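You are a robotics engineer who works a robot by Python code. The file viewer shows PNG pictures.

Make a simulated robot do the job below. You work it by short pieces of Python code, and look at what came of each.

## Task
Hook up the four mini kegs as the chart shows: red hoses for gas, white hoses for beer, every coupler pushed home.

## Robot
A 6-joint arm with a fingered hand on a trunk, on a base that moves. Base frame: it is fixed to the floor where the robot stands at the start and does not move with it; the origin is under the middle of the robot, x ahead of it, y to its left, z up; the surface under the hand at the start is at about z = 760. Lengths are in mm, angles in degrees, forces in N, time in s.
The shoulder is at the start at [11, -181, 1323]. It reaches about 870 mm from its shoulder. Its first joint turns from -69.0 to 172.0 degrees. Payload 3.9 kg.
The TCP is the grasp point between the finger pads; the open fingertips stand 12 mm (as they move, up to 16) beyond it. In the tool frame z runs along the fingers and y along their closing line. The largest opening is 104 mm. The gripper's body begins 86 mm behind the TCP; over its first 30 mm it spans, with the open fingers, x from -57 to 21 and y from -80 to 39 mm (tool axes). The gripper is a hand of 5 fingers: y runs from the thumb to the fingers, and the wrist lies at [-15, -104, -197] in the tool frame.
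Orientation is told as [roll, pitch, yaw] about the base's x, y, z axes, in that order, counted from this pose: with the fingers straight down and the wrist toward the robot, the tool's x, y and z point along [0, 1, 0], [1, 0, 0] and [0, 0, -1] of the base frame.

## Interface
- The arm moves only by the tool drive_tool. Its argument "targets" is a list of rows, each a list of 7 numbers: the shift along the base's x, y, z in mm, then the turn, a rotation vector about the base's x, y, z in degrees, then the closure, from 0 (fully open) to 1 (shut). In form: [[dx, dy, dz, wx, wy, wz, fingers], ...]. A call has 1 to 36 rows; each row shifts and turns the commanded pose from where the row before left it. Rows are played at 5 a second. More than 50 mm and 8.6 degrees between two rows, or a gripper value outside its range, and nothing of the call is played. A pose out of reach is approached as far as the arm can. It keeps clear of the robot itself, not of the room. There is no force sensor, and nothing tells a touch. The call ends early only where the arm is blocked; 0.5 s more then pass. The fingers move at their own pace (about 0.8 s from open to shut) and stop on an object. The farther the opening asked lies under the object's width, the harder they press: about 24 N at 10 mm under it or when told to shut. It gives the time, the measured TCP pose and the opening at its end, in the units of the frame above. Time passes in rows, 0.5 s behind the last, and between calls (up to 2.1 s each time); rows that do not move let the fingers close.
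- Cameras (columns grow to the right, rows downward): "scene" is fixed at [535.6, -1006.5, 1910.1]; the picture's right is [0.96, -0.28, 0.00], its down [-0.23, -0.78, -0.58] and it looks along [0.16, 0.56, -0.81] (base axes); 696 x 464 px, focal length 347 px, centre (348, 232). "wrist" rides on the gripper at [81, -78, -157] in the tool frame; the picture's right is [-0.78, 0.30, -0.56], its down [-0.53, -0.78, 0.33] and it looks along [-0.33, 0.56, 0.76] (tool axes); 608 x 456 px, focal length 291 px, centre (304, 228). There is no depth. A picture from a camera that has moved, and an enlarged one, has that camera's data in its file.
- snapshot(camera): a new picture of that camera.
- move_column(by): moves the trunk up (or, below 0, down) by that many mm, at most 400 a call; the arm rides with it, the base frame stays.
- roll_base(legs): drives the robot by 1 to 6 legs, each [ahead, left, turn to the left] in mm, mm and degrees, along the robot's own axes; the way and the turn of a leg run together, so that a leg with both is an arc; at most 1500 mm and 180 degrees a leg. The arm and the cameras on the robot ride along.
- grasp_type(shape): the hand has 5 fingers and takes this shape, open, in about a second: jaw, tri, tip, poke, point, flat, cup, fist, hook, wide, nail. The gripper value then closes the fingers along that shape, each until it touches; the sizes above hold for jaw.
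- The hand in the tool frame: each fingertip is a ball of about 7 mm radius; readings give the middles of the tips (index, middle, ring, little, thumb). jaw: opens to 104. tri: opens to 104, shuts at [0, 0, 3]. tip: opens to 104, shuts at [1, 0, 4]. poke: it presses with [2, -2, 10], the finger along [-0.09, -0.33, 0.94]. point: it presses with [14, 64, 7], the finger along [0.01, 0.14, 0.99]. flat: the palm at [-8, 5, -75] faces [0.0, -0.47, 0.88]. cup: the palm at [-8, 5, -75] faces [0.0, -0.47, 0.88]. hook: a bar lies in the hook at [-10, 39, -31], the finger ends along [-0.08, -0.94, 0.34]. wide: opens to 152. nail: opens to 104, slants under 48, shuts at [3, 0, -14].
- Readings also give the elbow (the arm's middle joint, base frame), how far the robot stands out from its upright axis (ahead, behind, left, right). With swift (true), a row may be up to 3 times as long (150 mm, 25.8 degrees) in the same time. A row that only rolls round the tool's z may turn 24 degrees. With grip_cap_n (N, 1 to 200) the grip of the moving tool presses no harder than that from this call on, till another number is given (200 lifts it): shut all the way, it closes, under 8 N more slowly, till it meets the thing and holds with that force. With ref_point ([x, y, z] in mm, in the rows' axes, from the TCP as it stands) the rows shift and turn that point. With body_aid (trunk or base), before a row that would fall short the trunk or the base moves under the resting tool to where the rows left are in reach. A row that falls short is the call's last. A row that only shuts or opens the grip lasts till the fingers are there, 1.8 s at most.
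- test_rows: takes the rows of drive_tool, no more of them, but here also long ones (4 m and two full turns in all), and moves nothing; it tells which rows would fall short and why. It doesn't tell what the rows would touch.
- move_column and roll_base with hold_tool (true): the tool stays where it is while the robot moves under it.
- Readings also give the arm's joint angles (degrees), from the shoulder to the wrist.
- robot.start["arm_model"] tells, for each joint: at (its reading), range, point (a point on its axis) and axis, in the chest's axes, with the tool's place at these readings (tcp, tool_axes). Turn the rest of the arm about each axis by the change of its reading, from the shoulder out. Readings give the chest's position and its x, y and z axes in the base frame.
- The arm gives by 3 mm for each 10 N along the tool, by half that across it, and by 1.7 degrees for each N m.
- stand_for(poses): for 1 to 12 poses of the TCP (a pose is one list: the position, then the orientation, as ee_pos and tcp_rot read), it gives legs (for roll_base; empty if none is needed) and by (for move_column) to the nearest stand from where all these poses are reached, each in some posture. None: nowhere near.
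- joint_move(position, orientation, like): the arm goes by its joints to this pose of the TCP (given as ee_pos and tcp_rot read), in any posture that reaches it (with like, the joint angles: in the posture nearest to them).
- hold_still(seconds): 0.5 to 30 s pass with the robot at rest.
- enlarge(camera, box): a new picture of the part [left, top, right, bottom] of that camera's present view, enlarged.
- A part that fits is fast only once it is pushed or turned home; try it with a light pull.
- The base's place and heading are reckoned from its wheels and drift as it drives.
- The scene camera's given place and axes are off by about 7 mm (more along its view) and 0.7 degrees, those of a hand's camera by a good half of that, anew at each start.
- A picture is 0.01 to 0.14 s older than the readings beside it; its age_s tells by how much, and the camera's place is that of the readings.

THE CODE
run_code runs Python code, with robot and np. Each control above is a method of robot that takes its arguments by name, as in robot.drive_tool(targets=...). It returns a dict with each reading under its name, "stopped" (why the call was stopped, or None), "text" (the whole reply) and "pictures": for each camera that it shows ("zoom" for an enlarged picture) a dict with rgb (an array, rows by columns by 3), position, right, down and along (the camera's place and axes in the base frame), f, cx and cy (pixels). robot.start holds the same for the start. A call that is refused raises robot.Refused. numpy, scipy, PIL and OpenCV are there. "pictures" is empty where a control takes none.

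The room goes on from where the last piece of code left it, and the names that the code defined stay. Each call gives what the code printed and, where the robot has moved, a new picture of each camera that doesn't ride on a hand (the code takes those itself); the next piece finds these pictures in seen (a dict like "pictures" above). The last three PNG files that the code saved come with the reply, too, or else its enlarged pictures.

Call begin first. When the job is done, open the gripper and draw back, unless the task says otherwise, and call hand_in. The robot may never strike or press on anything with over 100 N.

Request:
begin()

```text
The code runs in /workdir/runs/start0.
clock: 0.0
ee_pos: [408.0, -303.1, 1089.2]
tcp_rot: [0.0, 0.1, 0.0]
finger_gap: 103.6
shape: jaw
fingertips: [[6.7, 58.2, 3.0], [-11.5, 58.9, 4.3], [-27.6, 59.1, 0.0], [-43.4, 58.1, -19.9], [0.7, -58.4, 1.3]]
joint angles: [11.9, 66.5, 0.0, 120.5, -122.6, 79.3, -151.8]
elbow: [66.6, -483.4, 1200.2]
trunk travel left (down, up): [-425.0, 32.0]
robot x, y, heading: [0.5, -0.6, -0.2]
stands out: [485.0, 284.0, 284.0, 567.0]
chest position: [-27.3, -5.1, 1321.2]
chest axes: [[1.0, 0.0, -0.0037], [0.0, 1.0, 0.0036], [0.0037, -0.0036, 1.0]]
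at 0 s; pictures: scene
```

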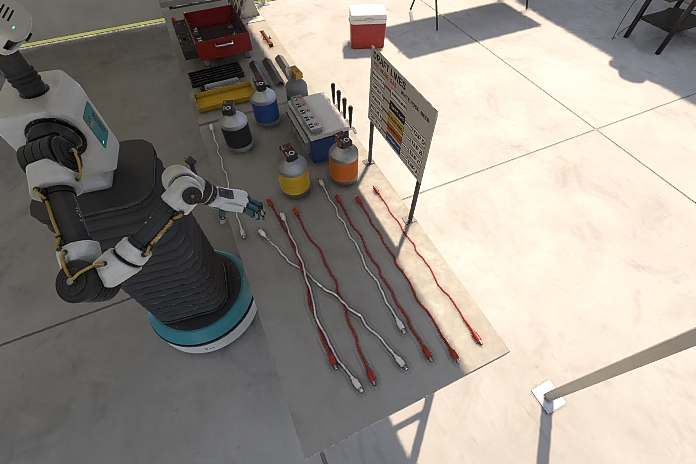

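```python
print({k:(v if k!='pictures' else None) for k,v in robot.start.items()})
from PIL import Image
def save(p,name):
    Image.fromarray(np.asarray(p['rgb']).astype(np.uint8)).save(name)
r=robot.enlarge(camera='scene',box=[355,40,455,200]); save(r['pictures']['zoom'],'a.png')
r=robot.enlarge(camera='scene',box=[200,60,380,210]); save(r['pictures']['zoom'],'b.png')
r=robot.snapshot(camera='wrist'); save(r['pictures']['wrist'],'c.png')
print({k:v for k,v in r['pictures']['wrist'].items() if k!='rgb'})
```

```text
{'stopped': None, 'text': 'clock: 0.0\nee_pos: [408.0, -303.1, 1089.2]\ntcp_rot: [0.0, 0.1, 0.0]\nfinger_gap: 103.6\nshape: jaw\nfingertips: [[6.7, 58.2, 3.0], [-11.5, 58.9, 4.3], [-27.6, 59.1, 0.0], [-43.4, 58.1, -19.9], [0.7, -58.4, 1.3]]\njoint angles: [11.9, 66.5, 0.0, 120.5, -122.6, 79.3, -151.8]\nelbow: [66.6, -483.4, 1200.2]\ntrunk travel left (down, up): [-425.0, 32.0]\nrobot x, y, heading: [0.5, -0.6, -0.2]\nstands out: [485.0, 284.0, 284.0, 567.0]\nchest position: [-27.3, -5.1, 1321.2]\nchest axes: [[1.0, 0.0, -0.0037], [0.0, 1.0, 0.0036], [0.0037, -0.0036, 1.0]]', 'clock': 0.0, 'ee_pos': [408.0, -303.1, 1089.2], 'tcp_rot': [0.0, 0.1, 0.0], 'finger_gap': 103.6, 'shape': 'jaw', 'fingertips': [[6.7, 58.2, 3.0], [-11.5, 58.9, 4.3], [-27.6, 59.1, 0.0], [-43.4, 58.1, -19.9], [0.7, -58.4, 1.3]], 'joint angles': [11.9, 66.5, 0.0, 120.5, -122.6, 79.3, -151.8], 'elbow': [66.6, -483.4, 1200.2], 'trunk travel left (down, up)': [-425.0, 32.0], 'robot x, y, heading': [0.5, -0.6, -0.2], 'stands out': [485.0, 284.0, 284.0, 567.0], 'chest position': [-27.3, -5.1, 1321.2], 'chest axes': [[1.0, 0.0, -0.0037], [0.0, 1.0, 0.0036], [0.0037, -0.0036, 1.0]], 'pictures': None, 'arm_model': {'at': [11.87, 66.51, 0.0, 120.49, -122.6, 79.33, -151.8], 'range': [[-66.0, 170.0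], [-23.0, 147.0], [0.0, 0.0], [2.0, 144.0], [-164.0, 164.0], [-115.0, 115.0], [-172.0, 172.0]], 'point': [[39.7, -106.8, 1.5], [39.7, -176.5, 1.7], [47.8, -267.7, -36.7], [96.1, -480.5, -120.2], [190.8, -458.8, -90.8], [332.7, -308.4, -31.7], [366.0, -308.6, -75.5]], 'axis': [[0.0, -1.0, 0.0036], [-0.9786, -0.0007, -0.2059], [0.0, 0.0, 0.0], [-0.1888, -0.3954, 0.8989], [0.8016, 0.4667, 0.3737], [-0.3762, 0.8795, -0.2915], [0.6051, -0.0051, -0.7962]], 'slides': [False, False, False, False, False, False, False], 'tcp': [438.0, -294.6, -228.7], 'tool_axes': [[0.0, 1.0, -0.0064], [1.0, 0.0, 0.0041], [0.0041, -0.0064, -1.0]]}}
{'position': array([ 330.3, -220.3, 1246.3]), 'right': array([ 0.2964, -0.7762,  0.5566]), 'down': array([-0.7766, -0.535 , -0.3326]), 'along': array([ 0.556 , -0.3337, -0.7613]), 'f': 291.2, 'cx': 304.0, 'cy': 228.0, 'age_s': 0.117}
at 0 s; pictures: a.png, b.png, c.png
```

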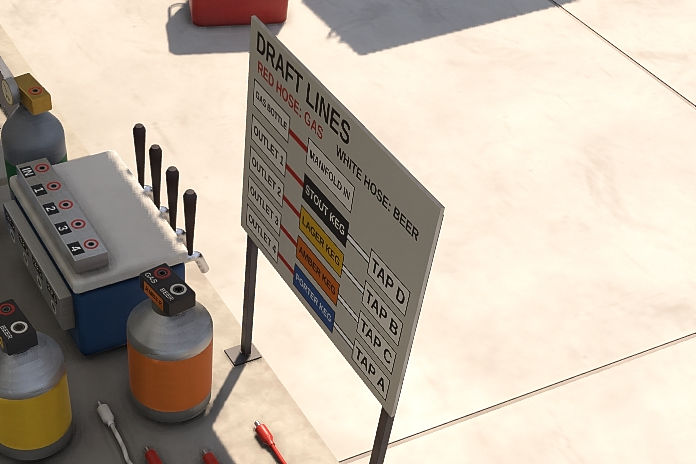

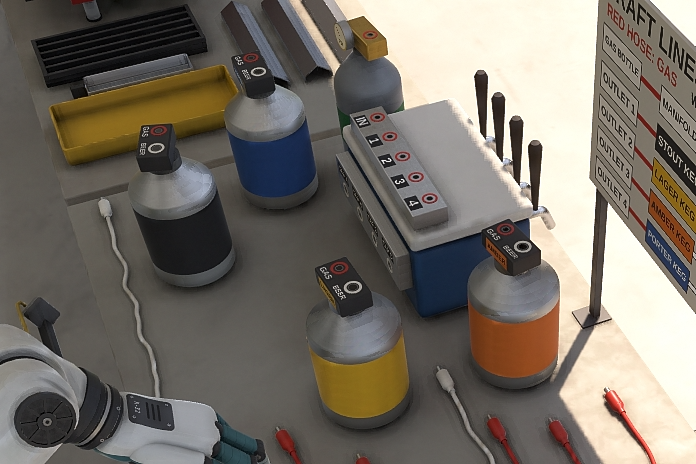

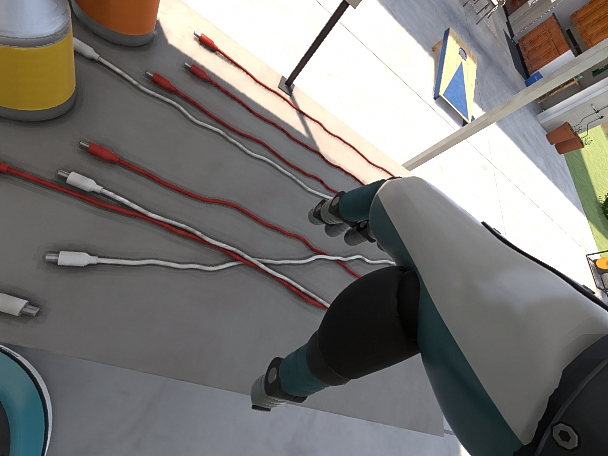

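```python
r=robot.enlarge(camera='scene',box=[360,70,445,190]); save(r['pictures']['zoom'],'a.png')
r=robot.enlarge(camera='scene',box=[230,170,500,410]); save(r['pictures']['zoom'],'b.png')
r=robot.enlarge(camera='scene',box=[265,70,365,180]); save(r['pictures']['zoom'],'c.png')
print({k:v for k,v in r['pictures']['zoom'].items() if k!='rgb'})
print({k:v for k,v in robot.start['pictures']['scene'].items() if k!='rgb'})
```

```text
{'position': array([  535.6, -1006.5,  1910.1]), 'right': array([ 0.961 , -0.2766,  0.    ]), 'down': array([-0.225 , -0.7817, -0.5816]), 'along': array([ 0.1609,  0.5589, -0.8135]), 'f': 1461.9, 'cx': 487.2, 'cy': 683.3, 'age_s': 0.12}
{'position': array([  535.6, -1006.5,  1910.1]), 'right': array([ 0.961 , -0.2766,  0.    ]), 'down': array([-0.225 , -0.7817, -0.5816]), 'along': array([ 0.1609,  0.5589, -0.8135]), 'f': 346.6, 'cx': 348.0, 'cy': 232.0, 'age_s': 0.12}
at 0 s; pictures: a.png, b.png, c.png
```

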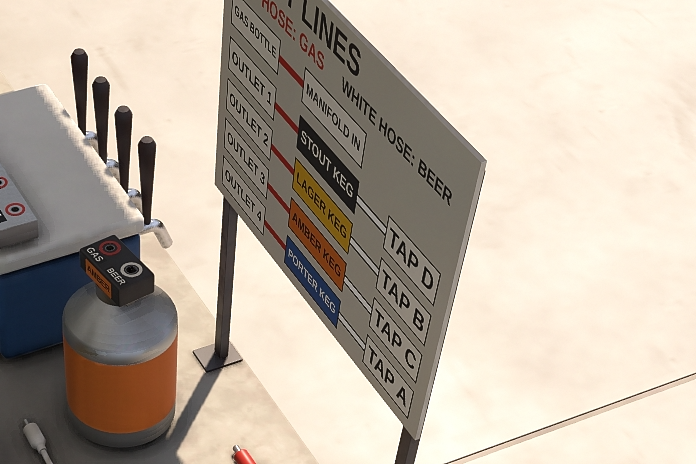

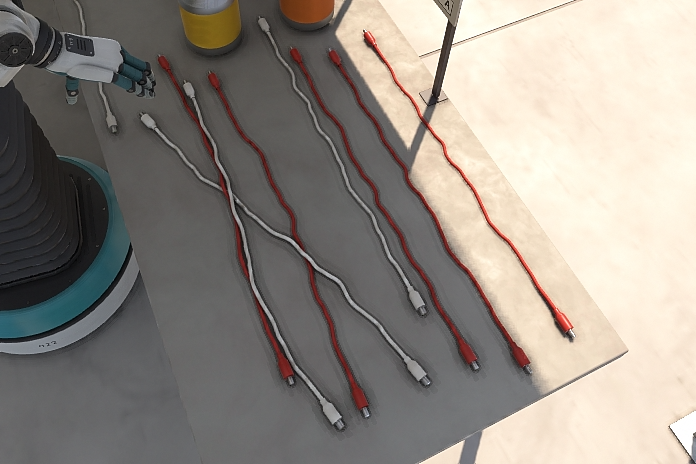

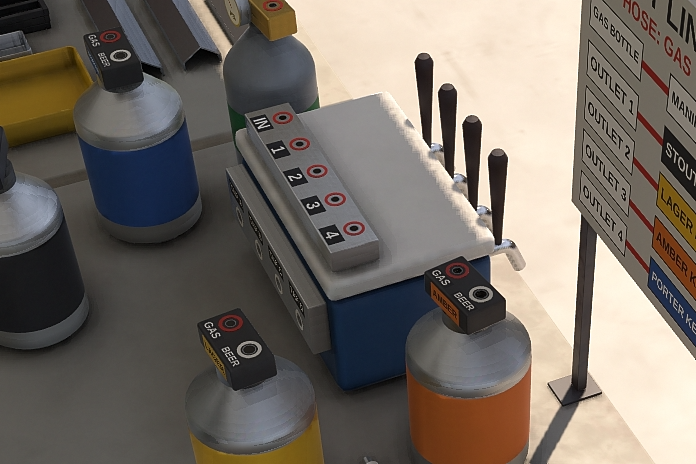

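```python
import time
from scipy.spatial.transform import Rotation as Rot
np.set_printoptions(precision=1,suppress=True,linewidth=150)
def ray(p,u,v):
    d=np.array(p['along'])+np.array(p['right'])*(u-p['cx'])/p['f']+np.array(p['down'])*(v-p['cy'])/p['f']
    return np.array(p['position'],float),d/np.linalg.norm(d)
def onz(p,u,v,z):
    o,d=ray(p,u,v); return o+d*(z-o[2])/d[2]
def proj(p,X):
    d=np.array(X,float)-p['position']; z=d@p['along']
    return np.array([p['cx']+p['f']*(d@p['right'])/z,p['cy']+p['f']*(d@p['down'])/z])
def tri(obs):
    A=np.zeros((3,3));b=np.zeros(3)
    for p,u,v in obs:
        o,d=ray(p,u,v);M=np.eye(3)-np.outer(d,d);A+=M;b+=M@o
    X=np.linalg.solve(A,b)
    return X,[np.round(proj(p,X)-[u,v],1) for p,u,v in obs]
S=robot.start['pictures']['scene']
for n,(u,v) in dict(tabl_c1=(509,351),tc2=(305,456),tc3=(200,125),w1a=(211,126),w1b=(245,238),w2a=(260,231),w2b=(406,368),r1a=(268,199),r1b=(336,369),w3a=(282,213),w3b=(361,391),r2a=(295,209),r2b=(374,385),w4a=(320,179),w4b=(404,333),r3a=(336,196),r3b=(431,361),r4a=(357,196),r4b=(458,362),r5a=(374,186),r5b=(481,344)).items():
    print(n,onz(S,u,v,767))
for n,(u,v) in dict(yel=(295,186),ora=(343,174),blk=(240,140),blu=(267,115)).items(): print(n,onz(S,u,v,760))
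Z=r['pictures']['zoom']
for n,(u,v) in dict(yel=(240,336),ora=(470,282),blu=(115,46),IN=(283,118),o4=(353,229),bot=(272,5)).items(): print(n,onz(Z,u,v,940),onz(Z,u,v,900))
```

```text
tabl_c1 [1133.6 -823.7  767. ]
tc2 [ 435.9 -921.9  767. ]
tc3 [211.1 649.4 767. ]
w1a [265.6 625.2 767. ]
w1b [ 357.1 -135.4  767. ]
w2a [ 419.5 -117.5  767. ]
w2b [ 791.7 -780.6  767. ]
r1a [476.1  44.7 767. ]
r1b [ 578.  -722.2  767. ]
w3a [521.3 -49.4 767. ]
w3b [ 634.8 -805.5  767. ]
r2a [578.2 -43.1 767. ]
r2b [ 678.4 -800.3  767. ]
w4a [721.2  99.1 767. ]
w4b [ 827.  -673.4  767. ]
r3a [764.8 -20.4 767. ]
r3b [ 876.6 -782.6  767. ]
r4a [853.2 -45.8 767. ]
r4b [ 958.3 -809.4  767. ]
r5a [943.7 -10.  767. ]
r5b [1057.2 -778.   767. ]
yel [604.   94.6 760. ]
ora [832.2 107.5 760. ]
blk [398.1 481.2 760. ]
blu [558.5 647.2 760. ]
yel [610.1 130.3 940. ] [613.2 177.2 900. ]
ora [849.2 145.9 940. ] [862.1 193.4 900. ]
blu [560.4 674.1 940. ] [561.4 743.4 900. ]
IN [722.9 476.5 940. ] [730.7 537.7 900. ]
o4 [754.2 261.7 940. ] [763.2 314.  900. ]
bot [756.6 710.7 940. ] [765.7 781.5 900. ]
at 0 s; pictures: none, as the robot has not moved
```

```python
R0=np.array([[0,1,0],[1,0,0],[0,0,-1]],float).T
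def rpy2R(r): return Rot.from_euler('xyz',r,degrees=True).as_matrix()@R0
def R2rpy(R): return Rot.from_matrix(R@R0.T).as_euler('xyz',degrees=True)
ST=dict(robot.start); GR=0.0
def upd(r):
    global ST
    if 'ee_pos' in r: ST=r
    return r
def cur(): return np.array(ST['ee_pos'],float),rpy2R(ST['tcp_rot'])
def show(r=None):
    r=r or ST
    print('t',r.get('clock'),'pos',r['ee_pos'],'rot',r['tcp_rot'],'gap',r['finger_gap'],'q',r['joint angles'],'base',r['robot x, y, heading'],'stop',r.get('stopped'))
def rows_to(p0,Ra,p1,Rb,g,step=40,astep=7):
    rv=Rot.from_matrix(Rb@Ra.T).as_rotvec(degrees=True); d=np.array(p1,float)-p0
    n=max(1,int(np.ceil(max(np.linalg.norm(d)/step,np.linalg.norm(rv)/astep))))
    return [[*map(float,d/n),*map(float,rv/n),float(g)] for _ in range(n)]
def drive(rows,**k):
    for i in range(0,len(rows),36):
        r=upd(robot.drive_tool(targets=rows[i:i+36],**k))
        if r.get('stopped'): print('STOPPED',r['stopped']); return r
    return r
def snap(name=None,cam='wrist'):
    p=robot.snapshot(camera=cam)['pictures'][cam]
    if name: save(p,name)
    return p
def zoom(box,name=None,cam='wrist'):
    p=robot.enlarge(camera=cam,box=[int(b) for b in box])['pictures']['zoom']
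    if name: save(p,name)
    return p
from PIL import ImageDraw
ims=[]
for sh in ['tri','tip','nail','jaw']:
    r=upd(robot.grasp_type(shape=sh)); print(sh,r['finger_gap'],r['fingertips'])
    for g in [0.6,0.85,1.0]:
        r=drive([[0,0,0,0,0,0,g]]); print('  ',g,r['finger_gap'],r['fingertips'])
        if g==0.85: ims.append(snap()['rgb'])
    r=drive([[0,0,0,0,0,0,0]])
print(r['text'])
Image.fromarray(np.vstack([np.hstack(ims[:2]),np.hstack(ims[2:])]).astype(np.uint8)).save('a.png')
```

```text
tri 102.0 [[7.3, 58.3, 3.3], [-9.0, 58.9, 5.2], [-24.5, -6.9, -49.8], [-36.3, -9.1, -55.2], [0.7, -58.4, 1.3]]
   0.6 41.8 [[8.4, 27.8, 3.7], [-7.5, 28.2, 3.6], [-25.4, -7.8, -55.0], [-36.6, -8.0, -62.0], [0.3, -28.5, 3.4]]
   0.85 13.9 [[8.1, 13.3, 4.2], [-9.0, 12.5, 3.7], [-25.2, -7.7, -56.4], [-36.1, -7.3, -62.8], [0.0, -12.3, 1.2]]
   1.0 0.1 [[7.2, 2.7, 4.5], [-9.2, 3.1, 2.7], [-24.6, -7.5, -58.6], [-36.1, -7.7, -64.4], [0.3, -2.7, 2.6]]
tip 103.6 [[1.1, 58.1, 2.6], [-9.9, -3.4, -43.3], [-23.0, -6.8, -55.7], [-36.2, -8.1, -61.2], [0.3, -59.3, 2.6]]
   0.6 42.7 [[1.0, 27.4, 4.4], [-8.9, -3.7, -46.9], [-24.6, -6.8, -54.4], [-36.1, -7.8, -60.5], [0.5, -28.1, 3.0]]
   0.85 16.4 [[0.9, 14.5, 3.8], [-8.9, -3.7, -46.9], [-24.6, -6.8, -54.4], [-36.2, -8.4, -62.2], [-0.5, -15.1, 3.6]]
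   1.0 0.1 [[2.9, 4.6, 4.1], [-8.2, -4.0, -48.9], [-24.8, -7.5, -57.7], [-36.1, -7.4, -62.8], [-0.1, -4.0, 3.3]]
nail 96.8 [[0.3, 58.3, 2.2], [-9.1, -4.7, -46.5], [-24.8, -6.3, -54.2], [-35.4, -7.6, -61.9], [-0.2, -58.7, 0.6]]
   0.6 42.5 [[1.2, 28.8, -13.1], [-9.1, -4.7, -46.5], [-24.8, -6.3, -54.2], [-35.4, -7.6, -61.9], [1.1, -29.5, -15.4]]
   0.85 15.8 [[3.4, 13.4, -14.4], [-9.1, -4.7, -46.5], [-25.2, -7.7, -55.5], [-35.4, -7.6, -61.9], [3.4, -16.0, -15.2]]
   1.0 0.0 [[3.1, 5.1, -12.3], [-9.1, -4.7, -46.5], [-24.9, -6.8, -54.9], [-35.4, -7.6, -61.9], [2.2, -7.5, -14.8]]
jaw 100.0 [[5.6, 57.7, 3.0], [-10.9, 54.7, 4.5], [-27.7, 55.2, 0.6], [-44.2, 47.4, -15.0], [0.2, -59.4, 1.5]]
   0.6 41.7 [[6.3, 26.5, 3.4], [-11.6, 28.5, 4.7], [-27.4, 28.4, -0.2], [-41.7, 31.7, -11.6], [0.4, -27.9, 3.1]]
   0.85 15.7 [[6.1, 13.4, 5.1], [-10.0, 14.4, 4.2], [-26.5, 14.9, 0.3], [-42.3, 18.2, -11.7], [0.0, -13.2, 1.8]]
   1.0 0.1 [[9.2, 3.1, 3.8], [-11.0, 2.8, 2.9], [-26.3, 3.2, -0.8], [-42.4, 5.8, -11.9], [-1.1, -0.1, 1.1]]
clock: 34.5
ee_pos: [409.1, -299.8, 1090.4]
tcp_rot: [0.1, 0.1, 0.0]
finger_gap: 103.8
shape: jaw
fingertips: [[6.1, 59.1, 3.2], [-11.1, 58.7, 4.7], [-27.1, 58.6, -0.2], [-42.3, 56.0, -18.3], [0.2, -59.2, 1.6]]
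joint angles: [12.3, 66.0, 0.0, 120.7, -122.8, 80.0, -151.8]
elbow: [64.8, -485.2, 1196.9]
joints allow a turn about the tool's z of: [30.0, -10.0]
trunk travel left (down, up): [-425.0, 32.0]
robot x, y, heading: [0.5, -0.6, -0.2]
stands out: [485.0, 284.0, 284.0, 566.0]
chest position: [-27.3, -5.1, 1321.2]
chest axes: [[1.0, 0.0, -0.0037], [0.0, 1.0, 0.0036], [0.0037, -0.0036, 1.0]]
at 34 s; pictures: scene, a.png
```

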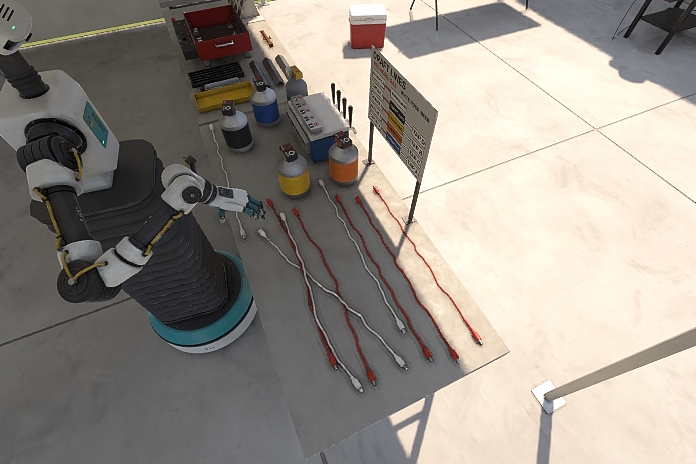

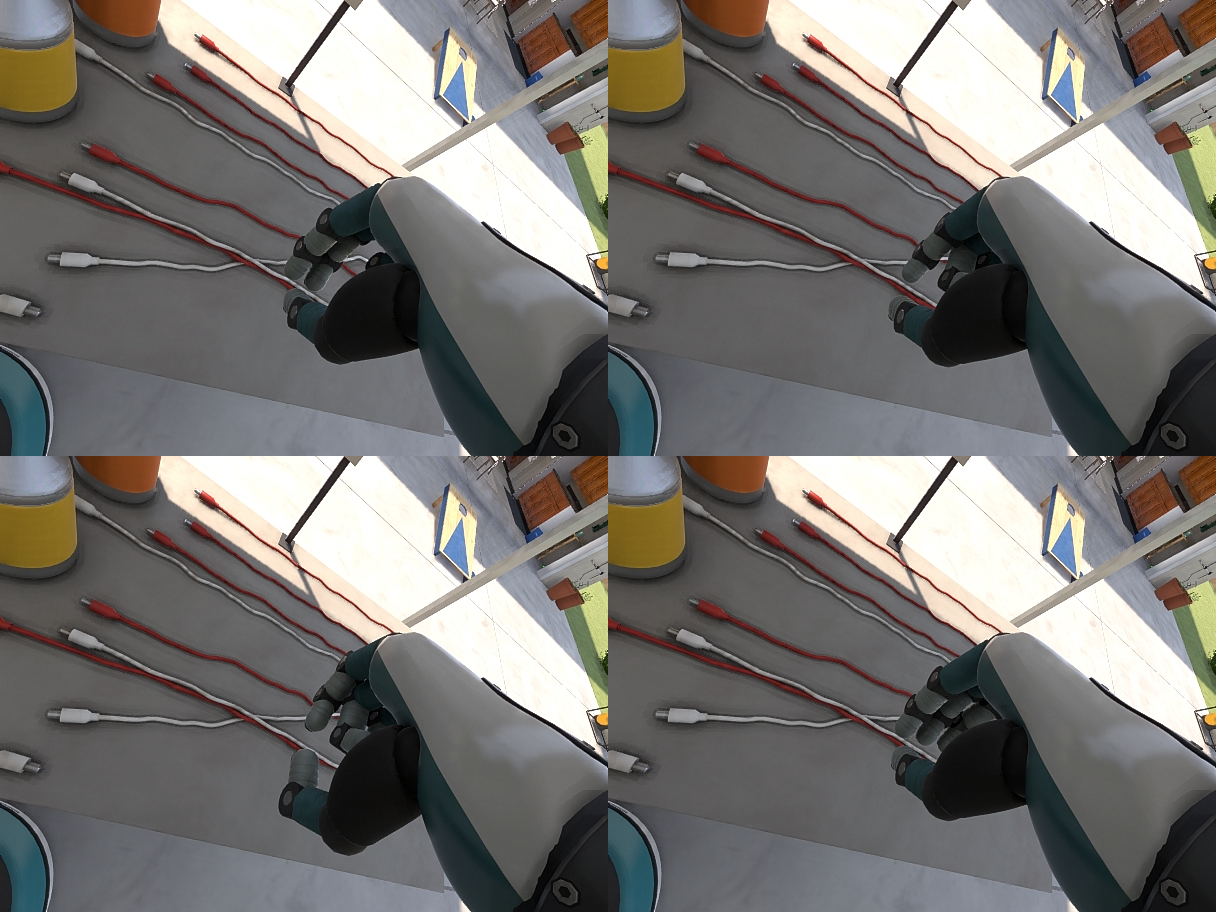

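```python
AM=robot.start['arm_model']
Q0=np.array(AM['at']);PT=np.array(AM['point']);AX=np.array(AM['axis']);RG=np.array(AM['range'])
AX=np.array([a/np.linalg.norm(a) if np.linalg.norm(a)>0 else a for a in AX])
TCP0=np.array(AM['tcp']);TA0=np.array(AM['tool_axes']).T
u,s_,vt=np.linalg.svd(TA0);TA0=u@vt
def rod(a,t):
    K=np.array([[0,-a[2],a[1]],[a[2],0,-a[0]],[-a[1],a[0],0]]);return np.eye(3)+np.sin(t)*K+(1-np.cos(t))*K@K
def fk(q,full=False):
    R=np.eye(3);t=np.zeros(3);pts=[];axs=[]
    for i in range(7):
        pts.append(R@PT[i]+t);axs.append(R@AX[i])
        if i==2: continue
        Ri=rod(AX[i],np.radians(q[i]-Q0[i]));t=R@(PT[i]-Ri@PT[i])+t;R=R@Ri
    if full: return R@TCP0+t,R@TA0,np.array(pts),np.array(axs)
    return R@TCP0+t,R@TA0
IDX=[0,1,3,4,5,6]
def ik(p,R,q0,it=60):
    q=np.array(q0,float)
    for k in range(it):
        pp,RR,pts,axs=fk(q,True)
        e=np.r_[p-pp,200*Rot.from_matrix(R@RR.T).as_rotvec()]
        if np.linalg.norm(e)<0.3: return q,True
        J=np.array([np.r_[np.cross(axs[i],pp-pts[i]),200*axs[i]] for i in IDX]).T
        dq=J.T@np.linalg.solve(J@J.T+100*np.eye(6),e)
        dq=np.degrees(dq);m=np.abs(dq).max()
        if m>25:dq*=25/m
        q[IDX]+=dq;q=np.clip(q,RG[:,0],RG[:,1])
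    return q,False
def chest(r=None):
    r=r or ST
    return np.array(r['chest position'],float),np.array(r['chest axes'],float).T
rng=np.random.default_rng(0)
def margin(q): return min(min(q[i]-RG[i,0],RG[i,1]-q[i]) for i in IDX)
def ikall(p,R,ch=None,n=24):
    cp,cR=ch or chest()
    pc=cR.T@(np.array(p)-cp);Rc=cR.T@R;sol=[]
    for k in range(n):
        q,ok=ik(pc,Rc,rng.uniform(RG[:,0],RG[:,1]))
        if ok and not any(np.abs(q-s).max()<3 for s in sol): sol.append(q)
    return sol
cp,cR=chest();p,R=fk(ST['joint angles']);print(cR@p+cp,R2rpy(cR@R))
print(ikall(*cur()))
print('wrist axis in tool',TA0.T@AX[6],TA0.T@(PT[6]-TCP0),TA0.T@(PT[5]-TCP0))
print(fk([0,0,0,0,0,0,0],True))
print(robot.test_rows(targets=[[0,300,100,0,0,0,0]])['text'])
```

```text
[ 409.8 -297.  1091. ] [-0.1 -0.   0. ]
[array([  11.5,   67.3,    0. ,  120.3, -121.8,   78.6, -151.6]), array([ -24. ,  131.8,    0. ,  119.2, -111.9,   22.7, -110.7]), array([  10.5,   38.7,    0. ,  137.8,   35. , -102.4,   28.4]), array([-22.7, 104.4,   0. , 138.6,  40.7, -48.2,  76.9])]
wrist axis in tool [0.  0.6 0.8] [ -15.   -71.4 -153.4] [ -15.1 -104.5 -197.3]
(array([   4.5, -226.3, -852.7]), array([[-0. ,  0.8, -0.6],
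       [ 1. , -0. , -0. ],
       [-0. , -0.6, -0.8]]), array([[  39.7, -106.8,    1.5],
       [  39.7, -176.5,    1.7],
       [  39.7, -176.9,  -97.6],
       [  69.6, -177.7, -329.3],
       [  39.8, -178. , -426.3],
       [  39.8, -240.4, -632.1],
       [  39.8, -240.6, -687.1]]), array([[ 0., -1.,  0.],
       [-1.,  0., -0.],
       [ 0.,  0.,  0.],
       [ 0., -1.,  0.],
       [ 0., -0., -1.],
       [-0., -1.,  0.],
       [ 0., -0., -1.]]))
would fall short: row 1 (row 1: joint 5 at its end (1 is at the shoulder); short by 201.0 mm and 0.0 degrees; no clear posture reaches the last pose from here; it does with the base -141.0 mm ahead and 141.0 to the left; with body_aid the robot looks for a place from which the rows are in reach)
fingertips at the last pose, as now bent (base frame): [[467.0, 5.0, 1187.0], [468.0, -12.0, 1186.0], [468.0, -28.0, 1190.0], [464.0, -43.0, 1208.0], [350.0, -1.0, 1188.0]]
at 34 s; pictures: scene
```

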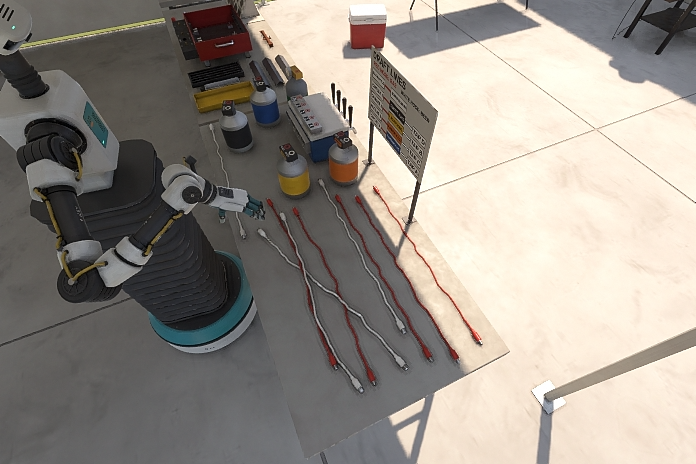

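```python
W=snap(); p,R=cur()
CP=R.T@(W['position']-p); CR=R.T@np.array([W['right'],W['down'],W['along']]).T
u,s_,vt=np.linalg.svd(CR);CR=u@vt
print(CP,np.round(CR*1000))
zoom([0,220,130,330],'a.png'); zoom([40,120,170,210],'b.png')
def unit(v): v=np.array(v,float);return v/np.linalg.norm(v)
def Rplug(d,w,a):
    # d plug direction (world); w = approach direction perpendicular to d; a tilt
    d=unit(d);w=np.array(w,float);w=unit(w-d*(w@d));a=np.radians(a)
    x=np.cos(a)*d-np.sin(a)*w;z=np.sin(a)*d+np.cos(a)*w
    return np.array([x,np.cross(z,x),z]).T
def az(t): return np.array([np.cos(np.radians(t)),np.sin(np.radians(t)),0])
DN=np.array([0,0,-1.])
ch=(np.array([-27,0,1250.]),np.eye(3))
for t in [-90,-60,-30,0,30,60]:
    print('ins',t,[np.round(s[IDX]).astype(int).tolist() for s in ikall([620,-180,980],Rplug(DN,az(t),30),ch)])
for t in range(-180,180,30):
    print('pick',t,[np.round(s[IDX]).astype(int).tolist() for s in ikall([520,-180,770],Rplug(az(t),DN,30),ch)])
```

```text
[  80.1  -78.3 -156.6] [[-777. -535. -332.]
 [ 297. -776.  556.]
 [-556.  333.  762.]]
ins -90 [[37, -22, 60, -78, -67, -2], [35, -18, 84, 115, 72, 155]]
ins -60 [[24, -22, 87, -46, -49, -46], [23, -5, 102, 155, 61, 126]]
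ins -30 [[20, -10, 105, 4, -60, -84], [21, 13, 98, -156, 53, 100]]
ins 0 [[24, 12, 103, 50, -69, -103], [25, 21, 81, -111, 59, 58]]
ins 30 [[41, 22, 52, -97, 87, 26], [38, 20, 79, 81, -89, -130]]
ins 60 []
pick -180 []
pick -150 []
pick -120 []
pick -90 []
pick -60 [[51, -9, 24, 137, 104, -11]]
pick -30 [[24, -13, 73, 122, 95, -51], [26, -20, 50, -63, -88, 149]]
pick 0 [[11, -19, 72, -63, -66, 118], [10, -9, 93, 133, 76, -79]]
pick 30 [[4, -13, 86, -39, -51, 80], [4, 5, 98, 163, 61, -105]]
pick 60 [[5, 17, 89, -159, 47, -142], [5, -2, 93, 1, -52, 39]]
pick 90 [[12, 9, 88, 36, -62, 5], [13, 21, 70, -123, 52, 168]]
pick 120 [[26, 13, 69, 55, -78, -27], [29, 19, 45, -114, 71, 131]]
pick 150 []
at 34 s; pictures: a.png, b.png
```

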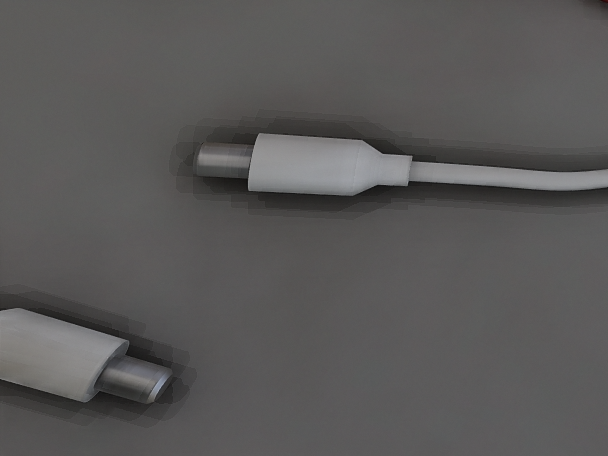

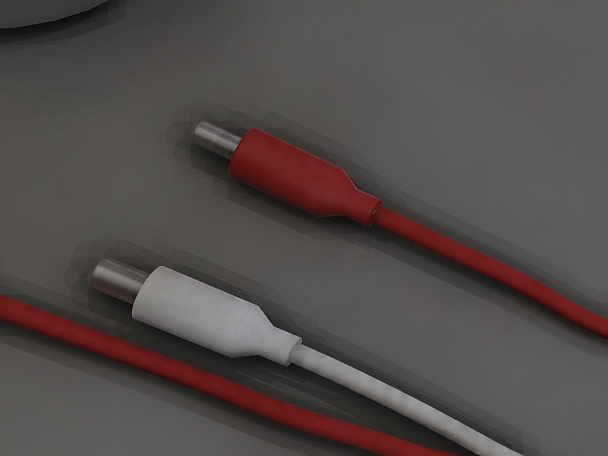

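```python
Za=zoom([0,220,130,330]); Zb=zoom([40,120,170,210])
def dist(Z,a,b,z=768): return round(float(np.linalg.norm(onz(Z,*a,z)-onz(Z,*b,z))),1)
def wid(Z,a,b,z=768):
    m=onz(Z,(a[0]+b[0])/2,(a[1]+b[1])/2,z);o,d1=ray(Z,*a);o,d2=ray(Z,*b)
    return round(float(np.linalg.norm(m-o)*np.linalg.norm(d1-d2)),1)
print('white tip',dist(Za,(197,160),(253,162)),'body',dist(Za,(253,162),(362,167)),'all',dist(Za,(197,160),(410,170)),'dia',wid(Za,(305,136),(300,194)),'tipdia',wid(Za,(228,144),(225,178)),'hose',wid(Za,(450,165),(449,184)))
print('red tip',dist(Zb,(198,133),(241,152)),'body',dist(Zb,(241,152),(332,191)),'dia',wid(Zb,(300,148),(278,197)),'tipdia',wid(Zb,(222,127),(212,151)))
print(onz(Za,197,160,768),onz(Za,410,170,768))
zoom([320,325,420,400],'a.png','scene');zoom([400,310,500,380],'b.png','scene');zoom([300,165,400,230],'c.png','scene')
```

```text
white tip 13.4 body 27.8 all 54.2 dia 18.5 tipdia 10.5 hose 6.4
red tip 12.3 body 26.8 dia 17.8 tipdia 8.4
[ 409.7 -108.9  768. ] [ 434.5 -157.1  768. ]
at 34 s; pictures: a.png, b.png, c.png
```

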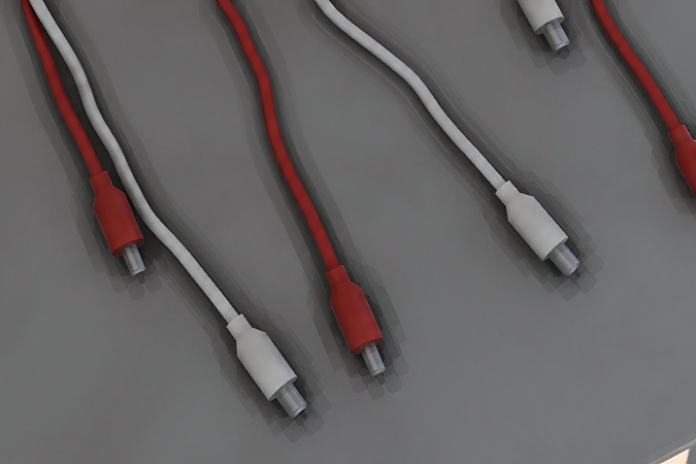

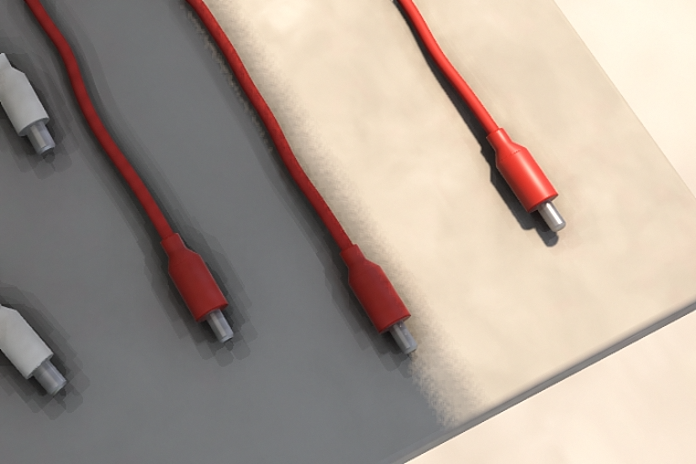

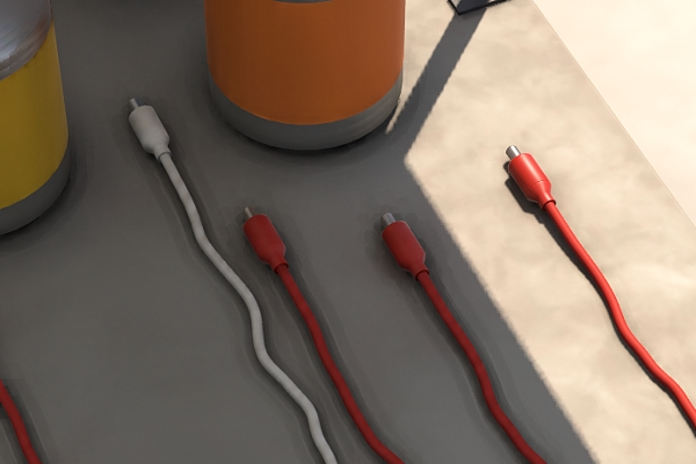

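```python
r=drive([[0,0,30,0,0,0,0]]*2);show()
r=upd(robot.roll_base(legs=[[-25,0,0],[0,0,8.3],[0,560,0]]));show();print(r['text'])
W=snap('a.png')
```

```text
t 35.2 pos [406.8, -301.1, 1150.6] rot [0.1, 0.0, 0.0] gap 103.8 q [23.3, 65.7, 0.0, 120.4, -117.8, 89.6, -152.5] base [0.5, -0.6, -0.2] stop None
t 40.1 pos [340.6, 331.1, 1150.3] rot [0.0, -0.1, 8.4] gap 103.8 q [23.6, 65.3, 0.0, 120.4, -118.1, 90.1, -152.7] base [-110.8, 568.5, 8.3] stop None
clock: 40.1
ee_pos: [340.6, 331.1, 1150.3]
tcp_rot: [0.0, -0.1, 8.4]
finger_gap: 103.8
shape: jaw
fingertips: [[6.1, 59.1, 3.2], [-11.1, 58.7, 4.7], [-27.9, 59.9, 0.1], [-41.1, 54.2, -17.9], [0.2, -59.2, 1.6]]
joint angles: [23.6, 65.3, 0.0, 120.4, -118.1, 90.1, -152.7]
elbow: [52.9, 107.1, 1205.7]
trunk travel left (down, up): [-425.0, 32.0]
robot x, y, heading: [-110.8, 568.5, 8.3]
stands out: [485.0, 309.0, 284.0, 564.0]
chest position: [-136.6, 559.4, 1322.4]
chest axes: [[0.9893, 0.1457, -0.0039], [-0.1457, 0.9893, 0.003], [0.0042, -0.0024, 1.0]]
at 40 s; pictures: scene, a.png
```

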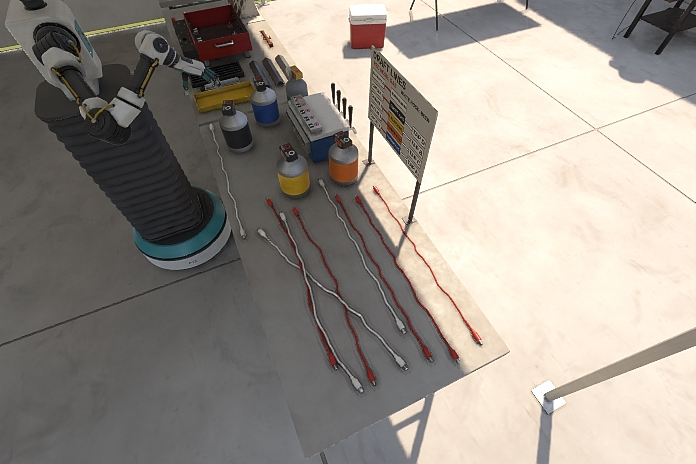

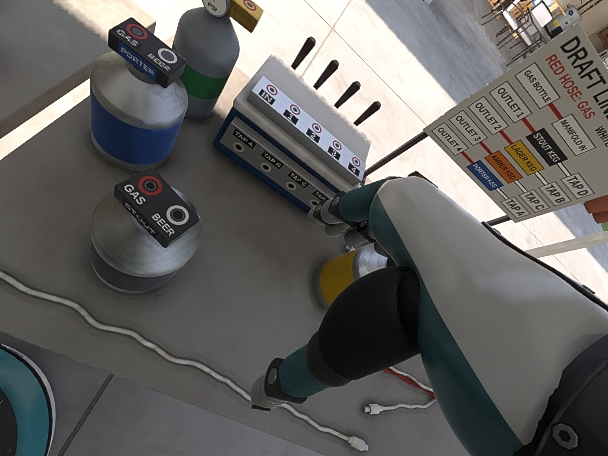

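```python
V={}
V['A']=W
V['A1']=zoom([100,0,280,135],'a.png'); V['A2']=zoom([215,65,395,200],'b.png'); zoom([420,10,608,225],'c.png')
V['A3']=zoom([90,150,230,255])
```

```text
at 40 s; pictures: a.png, b.png, c.png
```

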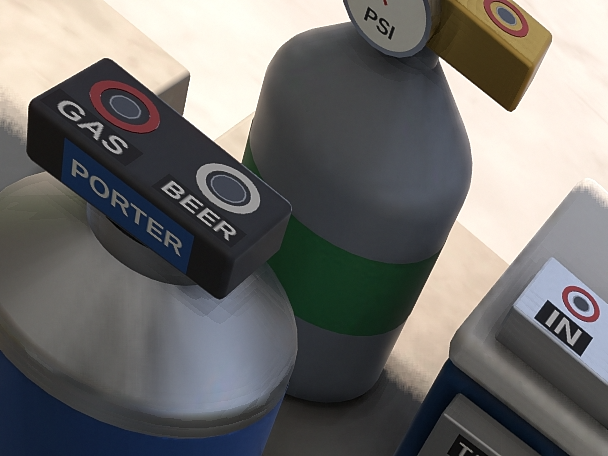

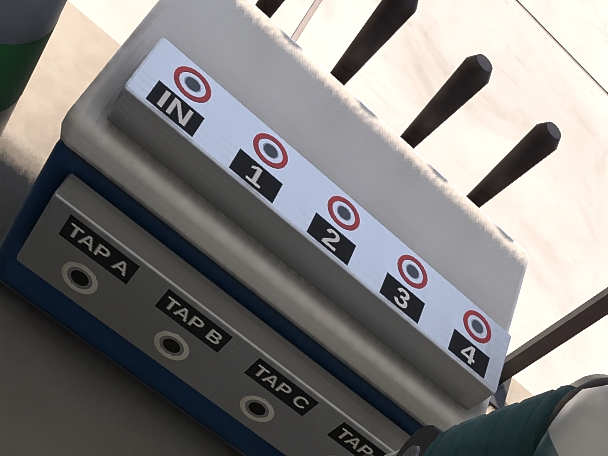

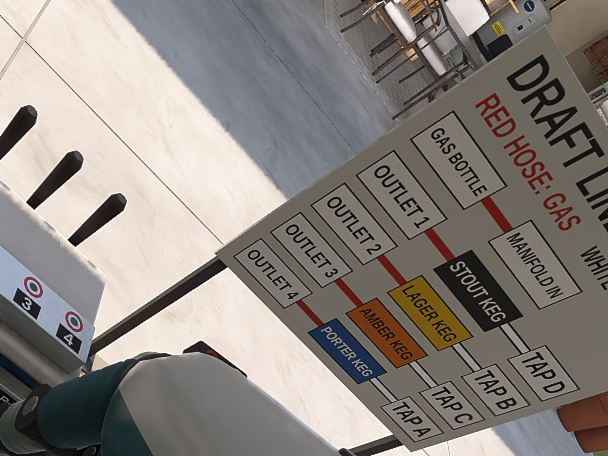

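```python
def qnow(): return np.array(ST['joint angles'],float)
def toch(p,R,ch=None):
    cp,cR=ch or chest(); return cR.T@(np.array(p,float)-cp),cR.T@R
def fkw(q,ch=None):
    cp,cR=ch or chest(); p,R=fk(q); return cR@p+cp,cR@R
def follow(p0,Ra,p1,Rb,q,ch=None):
    rv=Rot.from_matrix(Rb@Ra.T).as_rotvec(); n=max(2,int(max(np.linalg.norm(np.array(p1)-p0)/20,np.degrees(np.linalg.norm(rv))/4)))
    qs=[q]
    for i in range(1,n+1):
        q,ok=ik(*toch(p0+(np.array(p1)-p0)*i/n,Rot.from_rotvec(rv*i/n).as_matrix()@Ra,ch),q)
        if not ok: return qs,False
        qs.append(q)
    return qs,True
def go(p=None,R=None,g=None,step=40,astep=7,check=True,quiet=False,**k):
    global GR
    p0,Ra=cur()
    p=p0 if p is None else np.array(p,float); R=Ra if R is None else R
    if g is not None: GR=g
    rows=rows_to(p0,Ra,p,R,GR,step,astep)
    if check and (np.linalg.norm(p-p0)>40 or len(rows)>2):
        tot=np.sum(np.array(rows),0);n=min(len(rows),12)
        t=robot.test_rows(targets=[[*map(float,tot[:6]/n),float(GR)]]*n)['text']
        if 'would fall short' in t and 'none' not in t.split('\n')[0].lower()[:30]:
            print('NOT MOVED:',t.split('\n')[0]); return False
    r=drive(rows,**k)
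    if not quiet: show()
    return not r.get('stopped')
print(robot.test_rows(targets=[[100,-100,0,0,0,0,0]])['text'])
go([470,150,1130],rpy2R([0,0,8]))
V['B']=snap('a.png')
```

```text
would fall short: row 1 (row 1: joint 6 at its end (1 is at the shoulder); short by 33.0 mm and 0.0 degrees; another posture of the arm reaches the last pose; with body_aid the robot looks for a place from which the rows are in reach)
fingertips at the last pose, as now bent (base frame): [[496.0, 244.0, 1148.0], [499.0, 228.0, 1147.0], [503.0, 211.0, 1151.0], [499.0, 196.0, 1169.0], [381.0, 221.0, 1148.0]]
NOT MOVED: would fall short: row 4, 5, 6 (row 4: joint 6 at its end (1 is at the shoulder); short by 26.0 mm and 1.0 degrees; another posture of the arm reaches the last pose; with body_aid the robot looks for a place from which the rows are in reach)
at 40 s; pictures: scene, a.png
```

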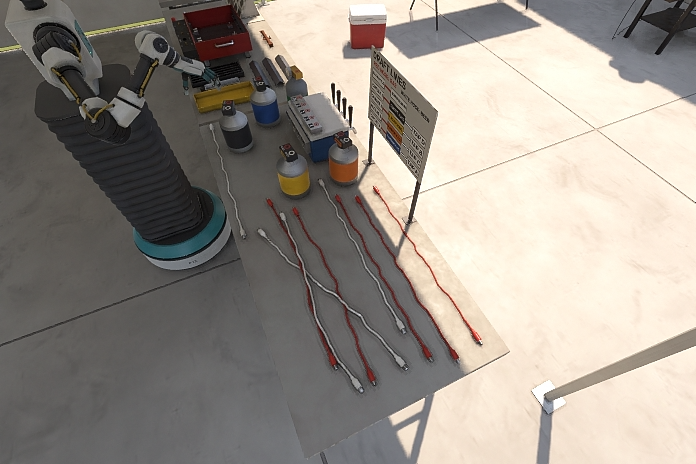

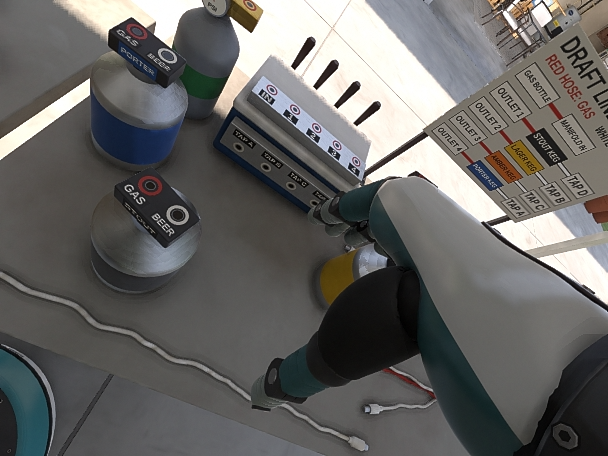

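```python
Rt=rpy2R([0,-15,8])
for pt in [[470,200,1130],[450,250,1120]]:
    print([np.round(s).tolist() for s in ikall(pt,Rt)])
sol=[s for s in ikall([470,200,1130],Rt) if s[5]<0]
try:
    r=upd(robot.joint_move(position=[470,200,1130],orientation=[0,-15,8],like=[float(x) for x in sol[0]]));show()
except robot.Refused as e: print(e)
V['B']=snap('a.png')
```

```text
[[-23.0, 103.0, 0.0, 109.0, 44.0, -22.0, 62.0], [13.0, 62.0, 0.0, 110.0, 50.0, -62.0, 21.0]]
[[-25.0, 104.0, 0.0, 117.0, 29.0, -27.0, 78.0], [11.0, 55.0, 0.0, 119.0, 41.0, -69.0, 25.0], [14.0, 69.0, 0.0, 100.0, -118.0, 56.0, -169.0], [-26.0, 121.0, 0.0, 98.0, -104.0, 10.0, -134.0]]
t 45.6 pos [470.1, 200.6, 1130.0] rot [0.2, -14.9, 8.1] gap 103.8 q [-22.3, 103.2, 0.0, 110.2, 43.5, -22.5, 62.5] base [-110.8, 568.5, 8.3] stop None
at 46 s; pictures: scene, a.png
```

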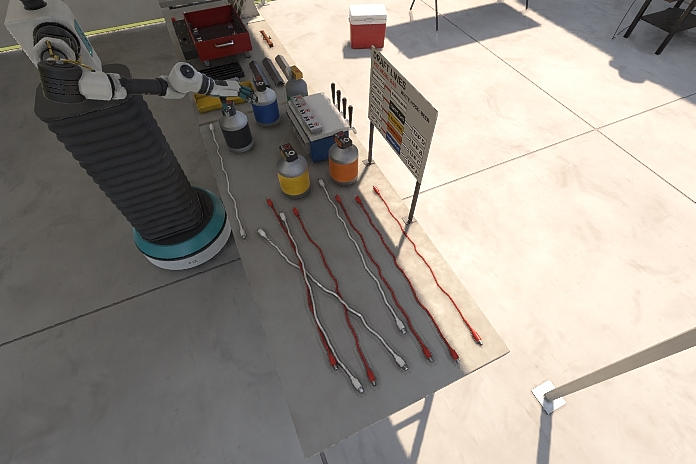

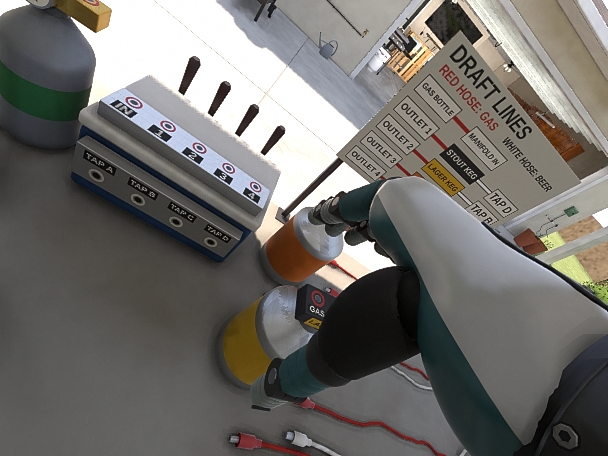

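```python
V['B1']=zoom([70,85,290,250],'a.png')
def jm(p,R,like):
    try:
        r=upd(robot.joint_move(position=[float(x) for x in p],orientation=[float(x) for x in R2rpy(R)],like=[float(x) for x in like]));show();return True
    except robot.Refused as e: print('REFUSED',e);return False
Rt=rpy2R([-20,-10,-15])
sol=ikall([520,30,1130],Rt);print([np.round(s).tolist() for s in sol])
sol=sorted([s for s in sol if s[5]<0],key=lambda s:s[1])
if sol: jm([520,30,1130],Rt,sol[0])
V['C']=snap('b.png')
```

```text
[[40.0, 41.0, 0.0, 76.0, 9.0, -75.0, 4.0], [-44.0, 125.0, 0.0, 84.0, 49.0, -28.0, 79.0], [-47.0, 130.0, 0.0, 61.0, -81.0, 22.0, -150.0]]
t 49.4 pos [520.4, 30.4, 1130.6] rot [-19.7, -10.0, -15.3] gap 103.8 q [40.0, 41.3, 0.0, 77.1, 8.9, -76.0, 4.7] base [-110.8, 568.5, 8.3] stop None
at 49 s; pictures: scene, a.png, b.png
```

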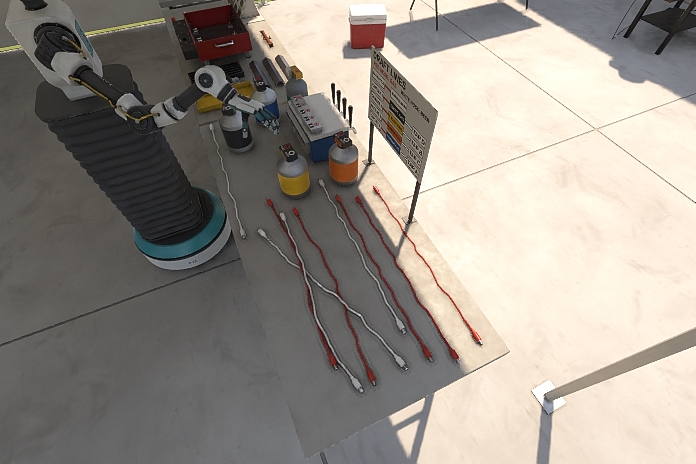

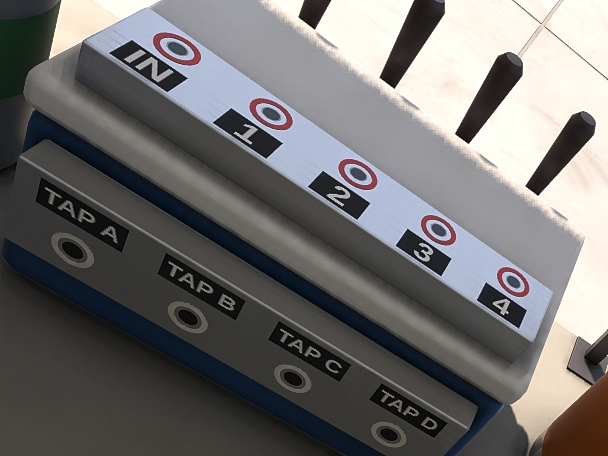

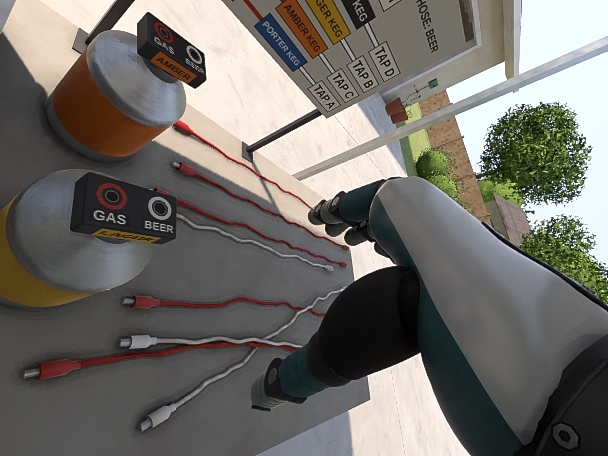

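```python
SZ=r0=None
SZ=zoom([265,70,365,180],None,'scene')
SK={}
a2=dict(IN=(192,84),o1=(270,151),o2=(343,212),o3=(412,271),o4=(477,326),A=(80,277),B=(171,345),C=(257,409))
b1=dict(IN=(176,48),o1=(270,114),o2=(357,174),o3=(438,230),o4=(513,281),A=(72,250),B=(187,317),C=(293,378))
sz=dict(IN=(283,118),o1=(299,144),o2=(316,171),o3=(334,199),o4=(353,229))
for k in a2:
    X,e=tri([(V['A2'],*a2[k]),(V['B1'],*b1[k])]);SK[k]=X
    print(k,X,e, (proj(SZ,X)-sz[k]) if k in sz else '')
print('lagerG',tri([(V['B'],318,299),(V['C'],111,196)]),tri([(V['B'],318,299),(V['C'],111,196),(SZ,231,322)]))
print('lagerB',tri([(V['C'],159,208),(SZ,249,349)]))
print('amberG',tri([(V['C'],163,32),(SZ,458,270)]))
print('amberB',tri([(V['C'],194,54),(SZ,482,294)]))
print('portG',tri([(V['A1'],124,106),(SZ,110,36)]))
print('portB',tri([(V['A1'],228,188),(SZ,120,55)]))
print('bottle',tri([(V['A1'],506,16),(SZ,272,5)]))
SZ2=zoom([200,60,380,210],None,'scene')
print('stG',tri([(V['A'],150,185),(SZ2,159,130)]))
print('stB',tri([(V['A'],177,215),(SZ2,156,147)]))
print('table',tri([(V['B'],232,439),(V['C'],25,374)]),tri([(V['B'],287,436),(V['C'],120,342)]))
print('taphandle',tri([(V['A2'],478,65),(V['B1'],511,62)]))
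```

```text
IN [725.4 474.9 947.9] [array([-1.6,  2.5]), array([ 1.4, -2.6])] [ 1.7 -5.7]
o1 [732.4 420.7 948.2] [array([-1.7,  2.5]), array([ 1.4, -2.6])] [ 1.7 -5.3]
o2 [741.1 367.3 947.9] [array([-1.9,  2.7]), array([ 1.5, -2.8])] [ 2.7 -5.1]
o3 [748.4 313.1 948.4] [array([-1.8,  2.5]), array([ 1.4, -2.6])] [ 2.2 -4.9]
o4 [754.9 259.5 949.8] [array([-1.6,  2.2]), array([ 1.2, -2.3])] [ 0.5 -6.6]
A [657.3 455.2 843.8] [array([-1.2,  2.6]), array([ 1.3, -2.8])] 
B [666.3 389.7 844.1] [array([-1. ,  2.2]), array([ 1. , -2.4])] 
C [674.7 323.5 845.6] [array([-0.8,  1.6]), array([ 0.7, -1.8])] 
lagerG (array([595.2, 106.4, 993.1]), [array([-0.6, -1.5]), array([1.4, 2.4])]) (array([602.1, 102.1, 983.3]), [array([-1.7, -0.9]), array([3.6, 1.6]), array([-0.2, -0.5])])
lagerB (array([612.4,  62.2, 981.4]), [array([-0.1,  0.8]), array([ 0.7, -0.4])])
amberG (array([830.1, 116.7, 984.1]), [array([-0.3,  2. ]), array([ 0.9, -1.9])])
amberB (array([842.9,  75.6, 984.5]), [array([-0.3,  1.8]), array([ 1., -2.])])
portG (array([558.5, 624.8, 985.4]), [array([-0.8, 12.1]), array([ 1. , -3.6])])
portB (array([564.4, 582.6, 985.6]), [array([-1.4, 11.2]), array([ 1.1, -3.6])])
bottle (array([ 740.5,  576.9, 1020.2]), [array([-1.7, 10.6]), array([ 0.6, -4. ])])
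stG (array([405. , 474.8, 980.8]), [array([-0.8,  2.2]), array([ 1.2, -1.3])])
stB (array([397.1, 432.3, 981.5]), [array([-0.6,  1.6]), array([ 1. , -0.9])])
table (array([468.8,  55.5, 777.1]), [array([-0.7, -1.3]), array([1.5, 1.2])]) (array([512.5, -39.2, 769.3]), [array([-1. , -1.5]), array([1.6, 1.3])])
taphandle (array([922.9, 360.1, 976.8]), [array([-1.8,  1.9]), array([ 1.3, -1.8])])
at 49 s; pictures: 062_zoom.png, 063_zoom.png
```

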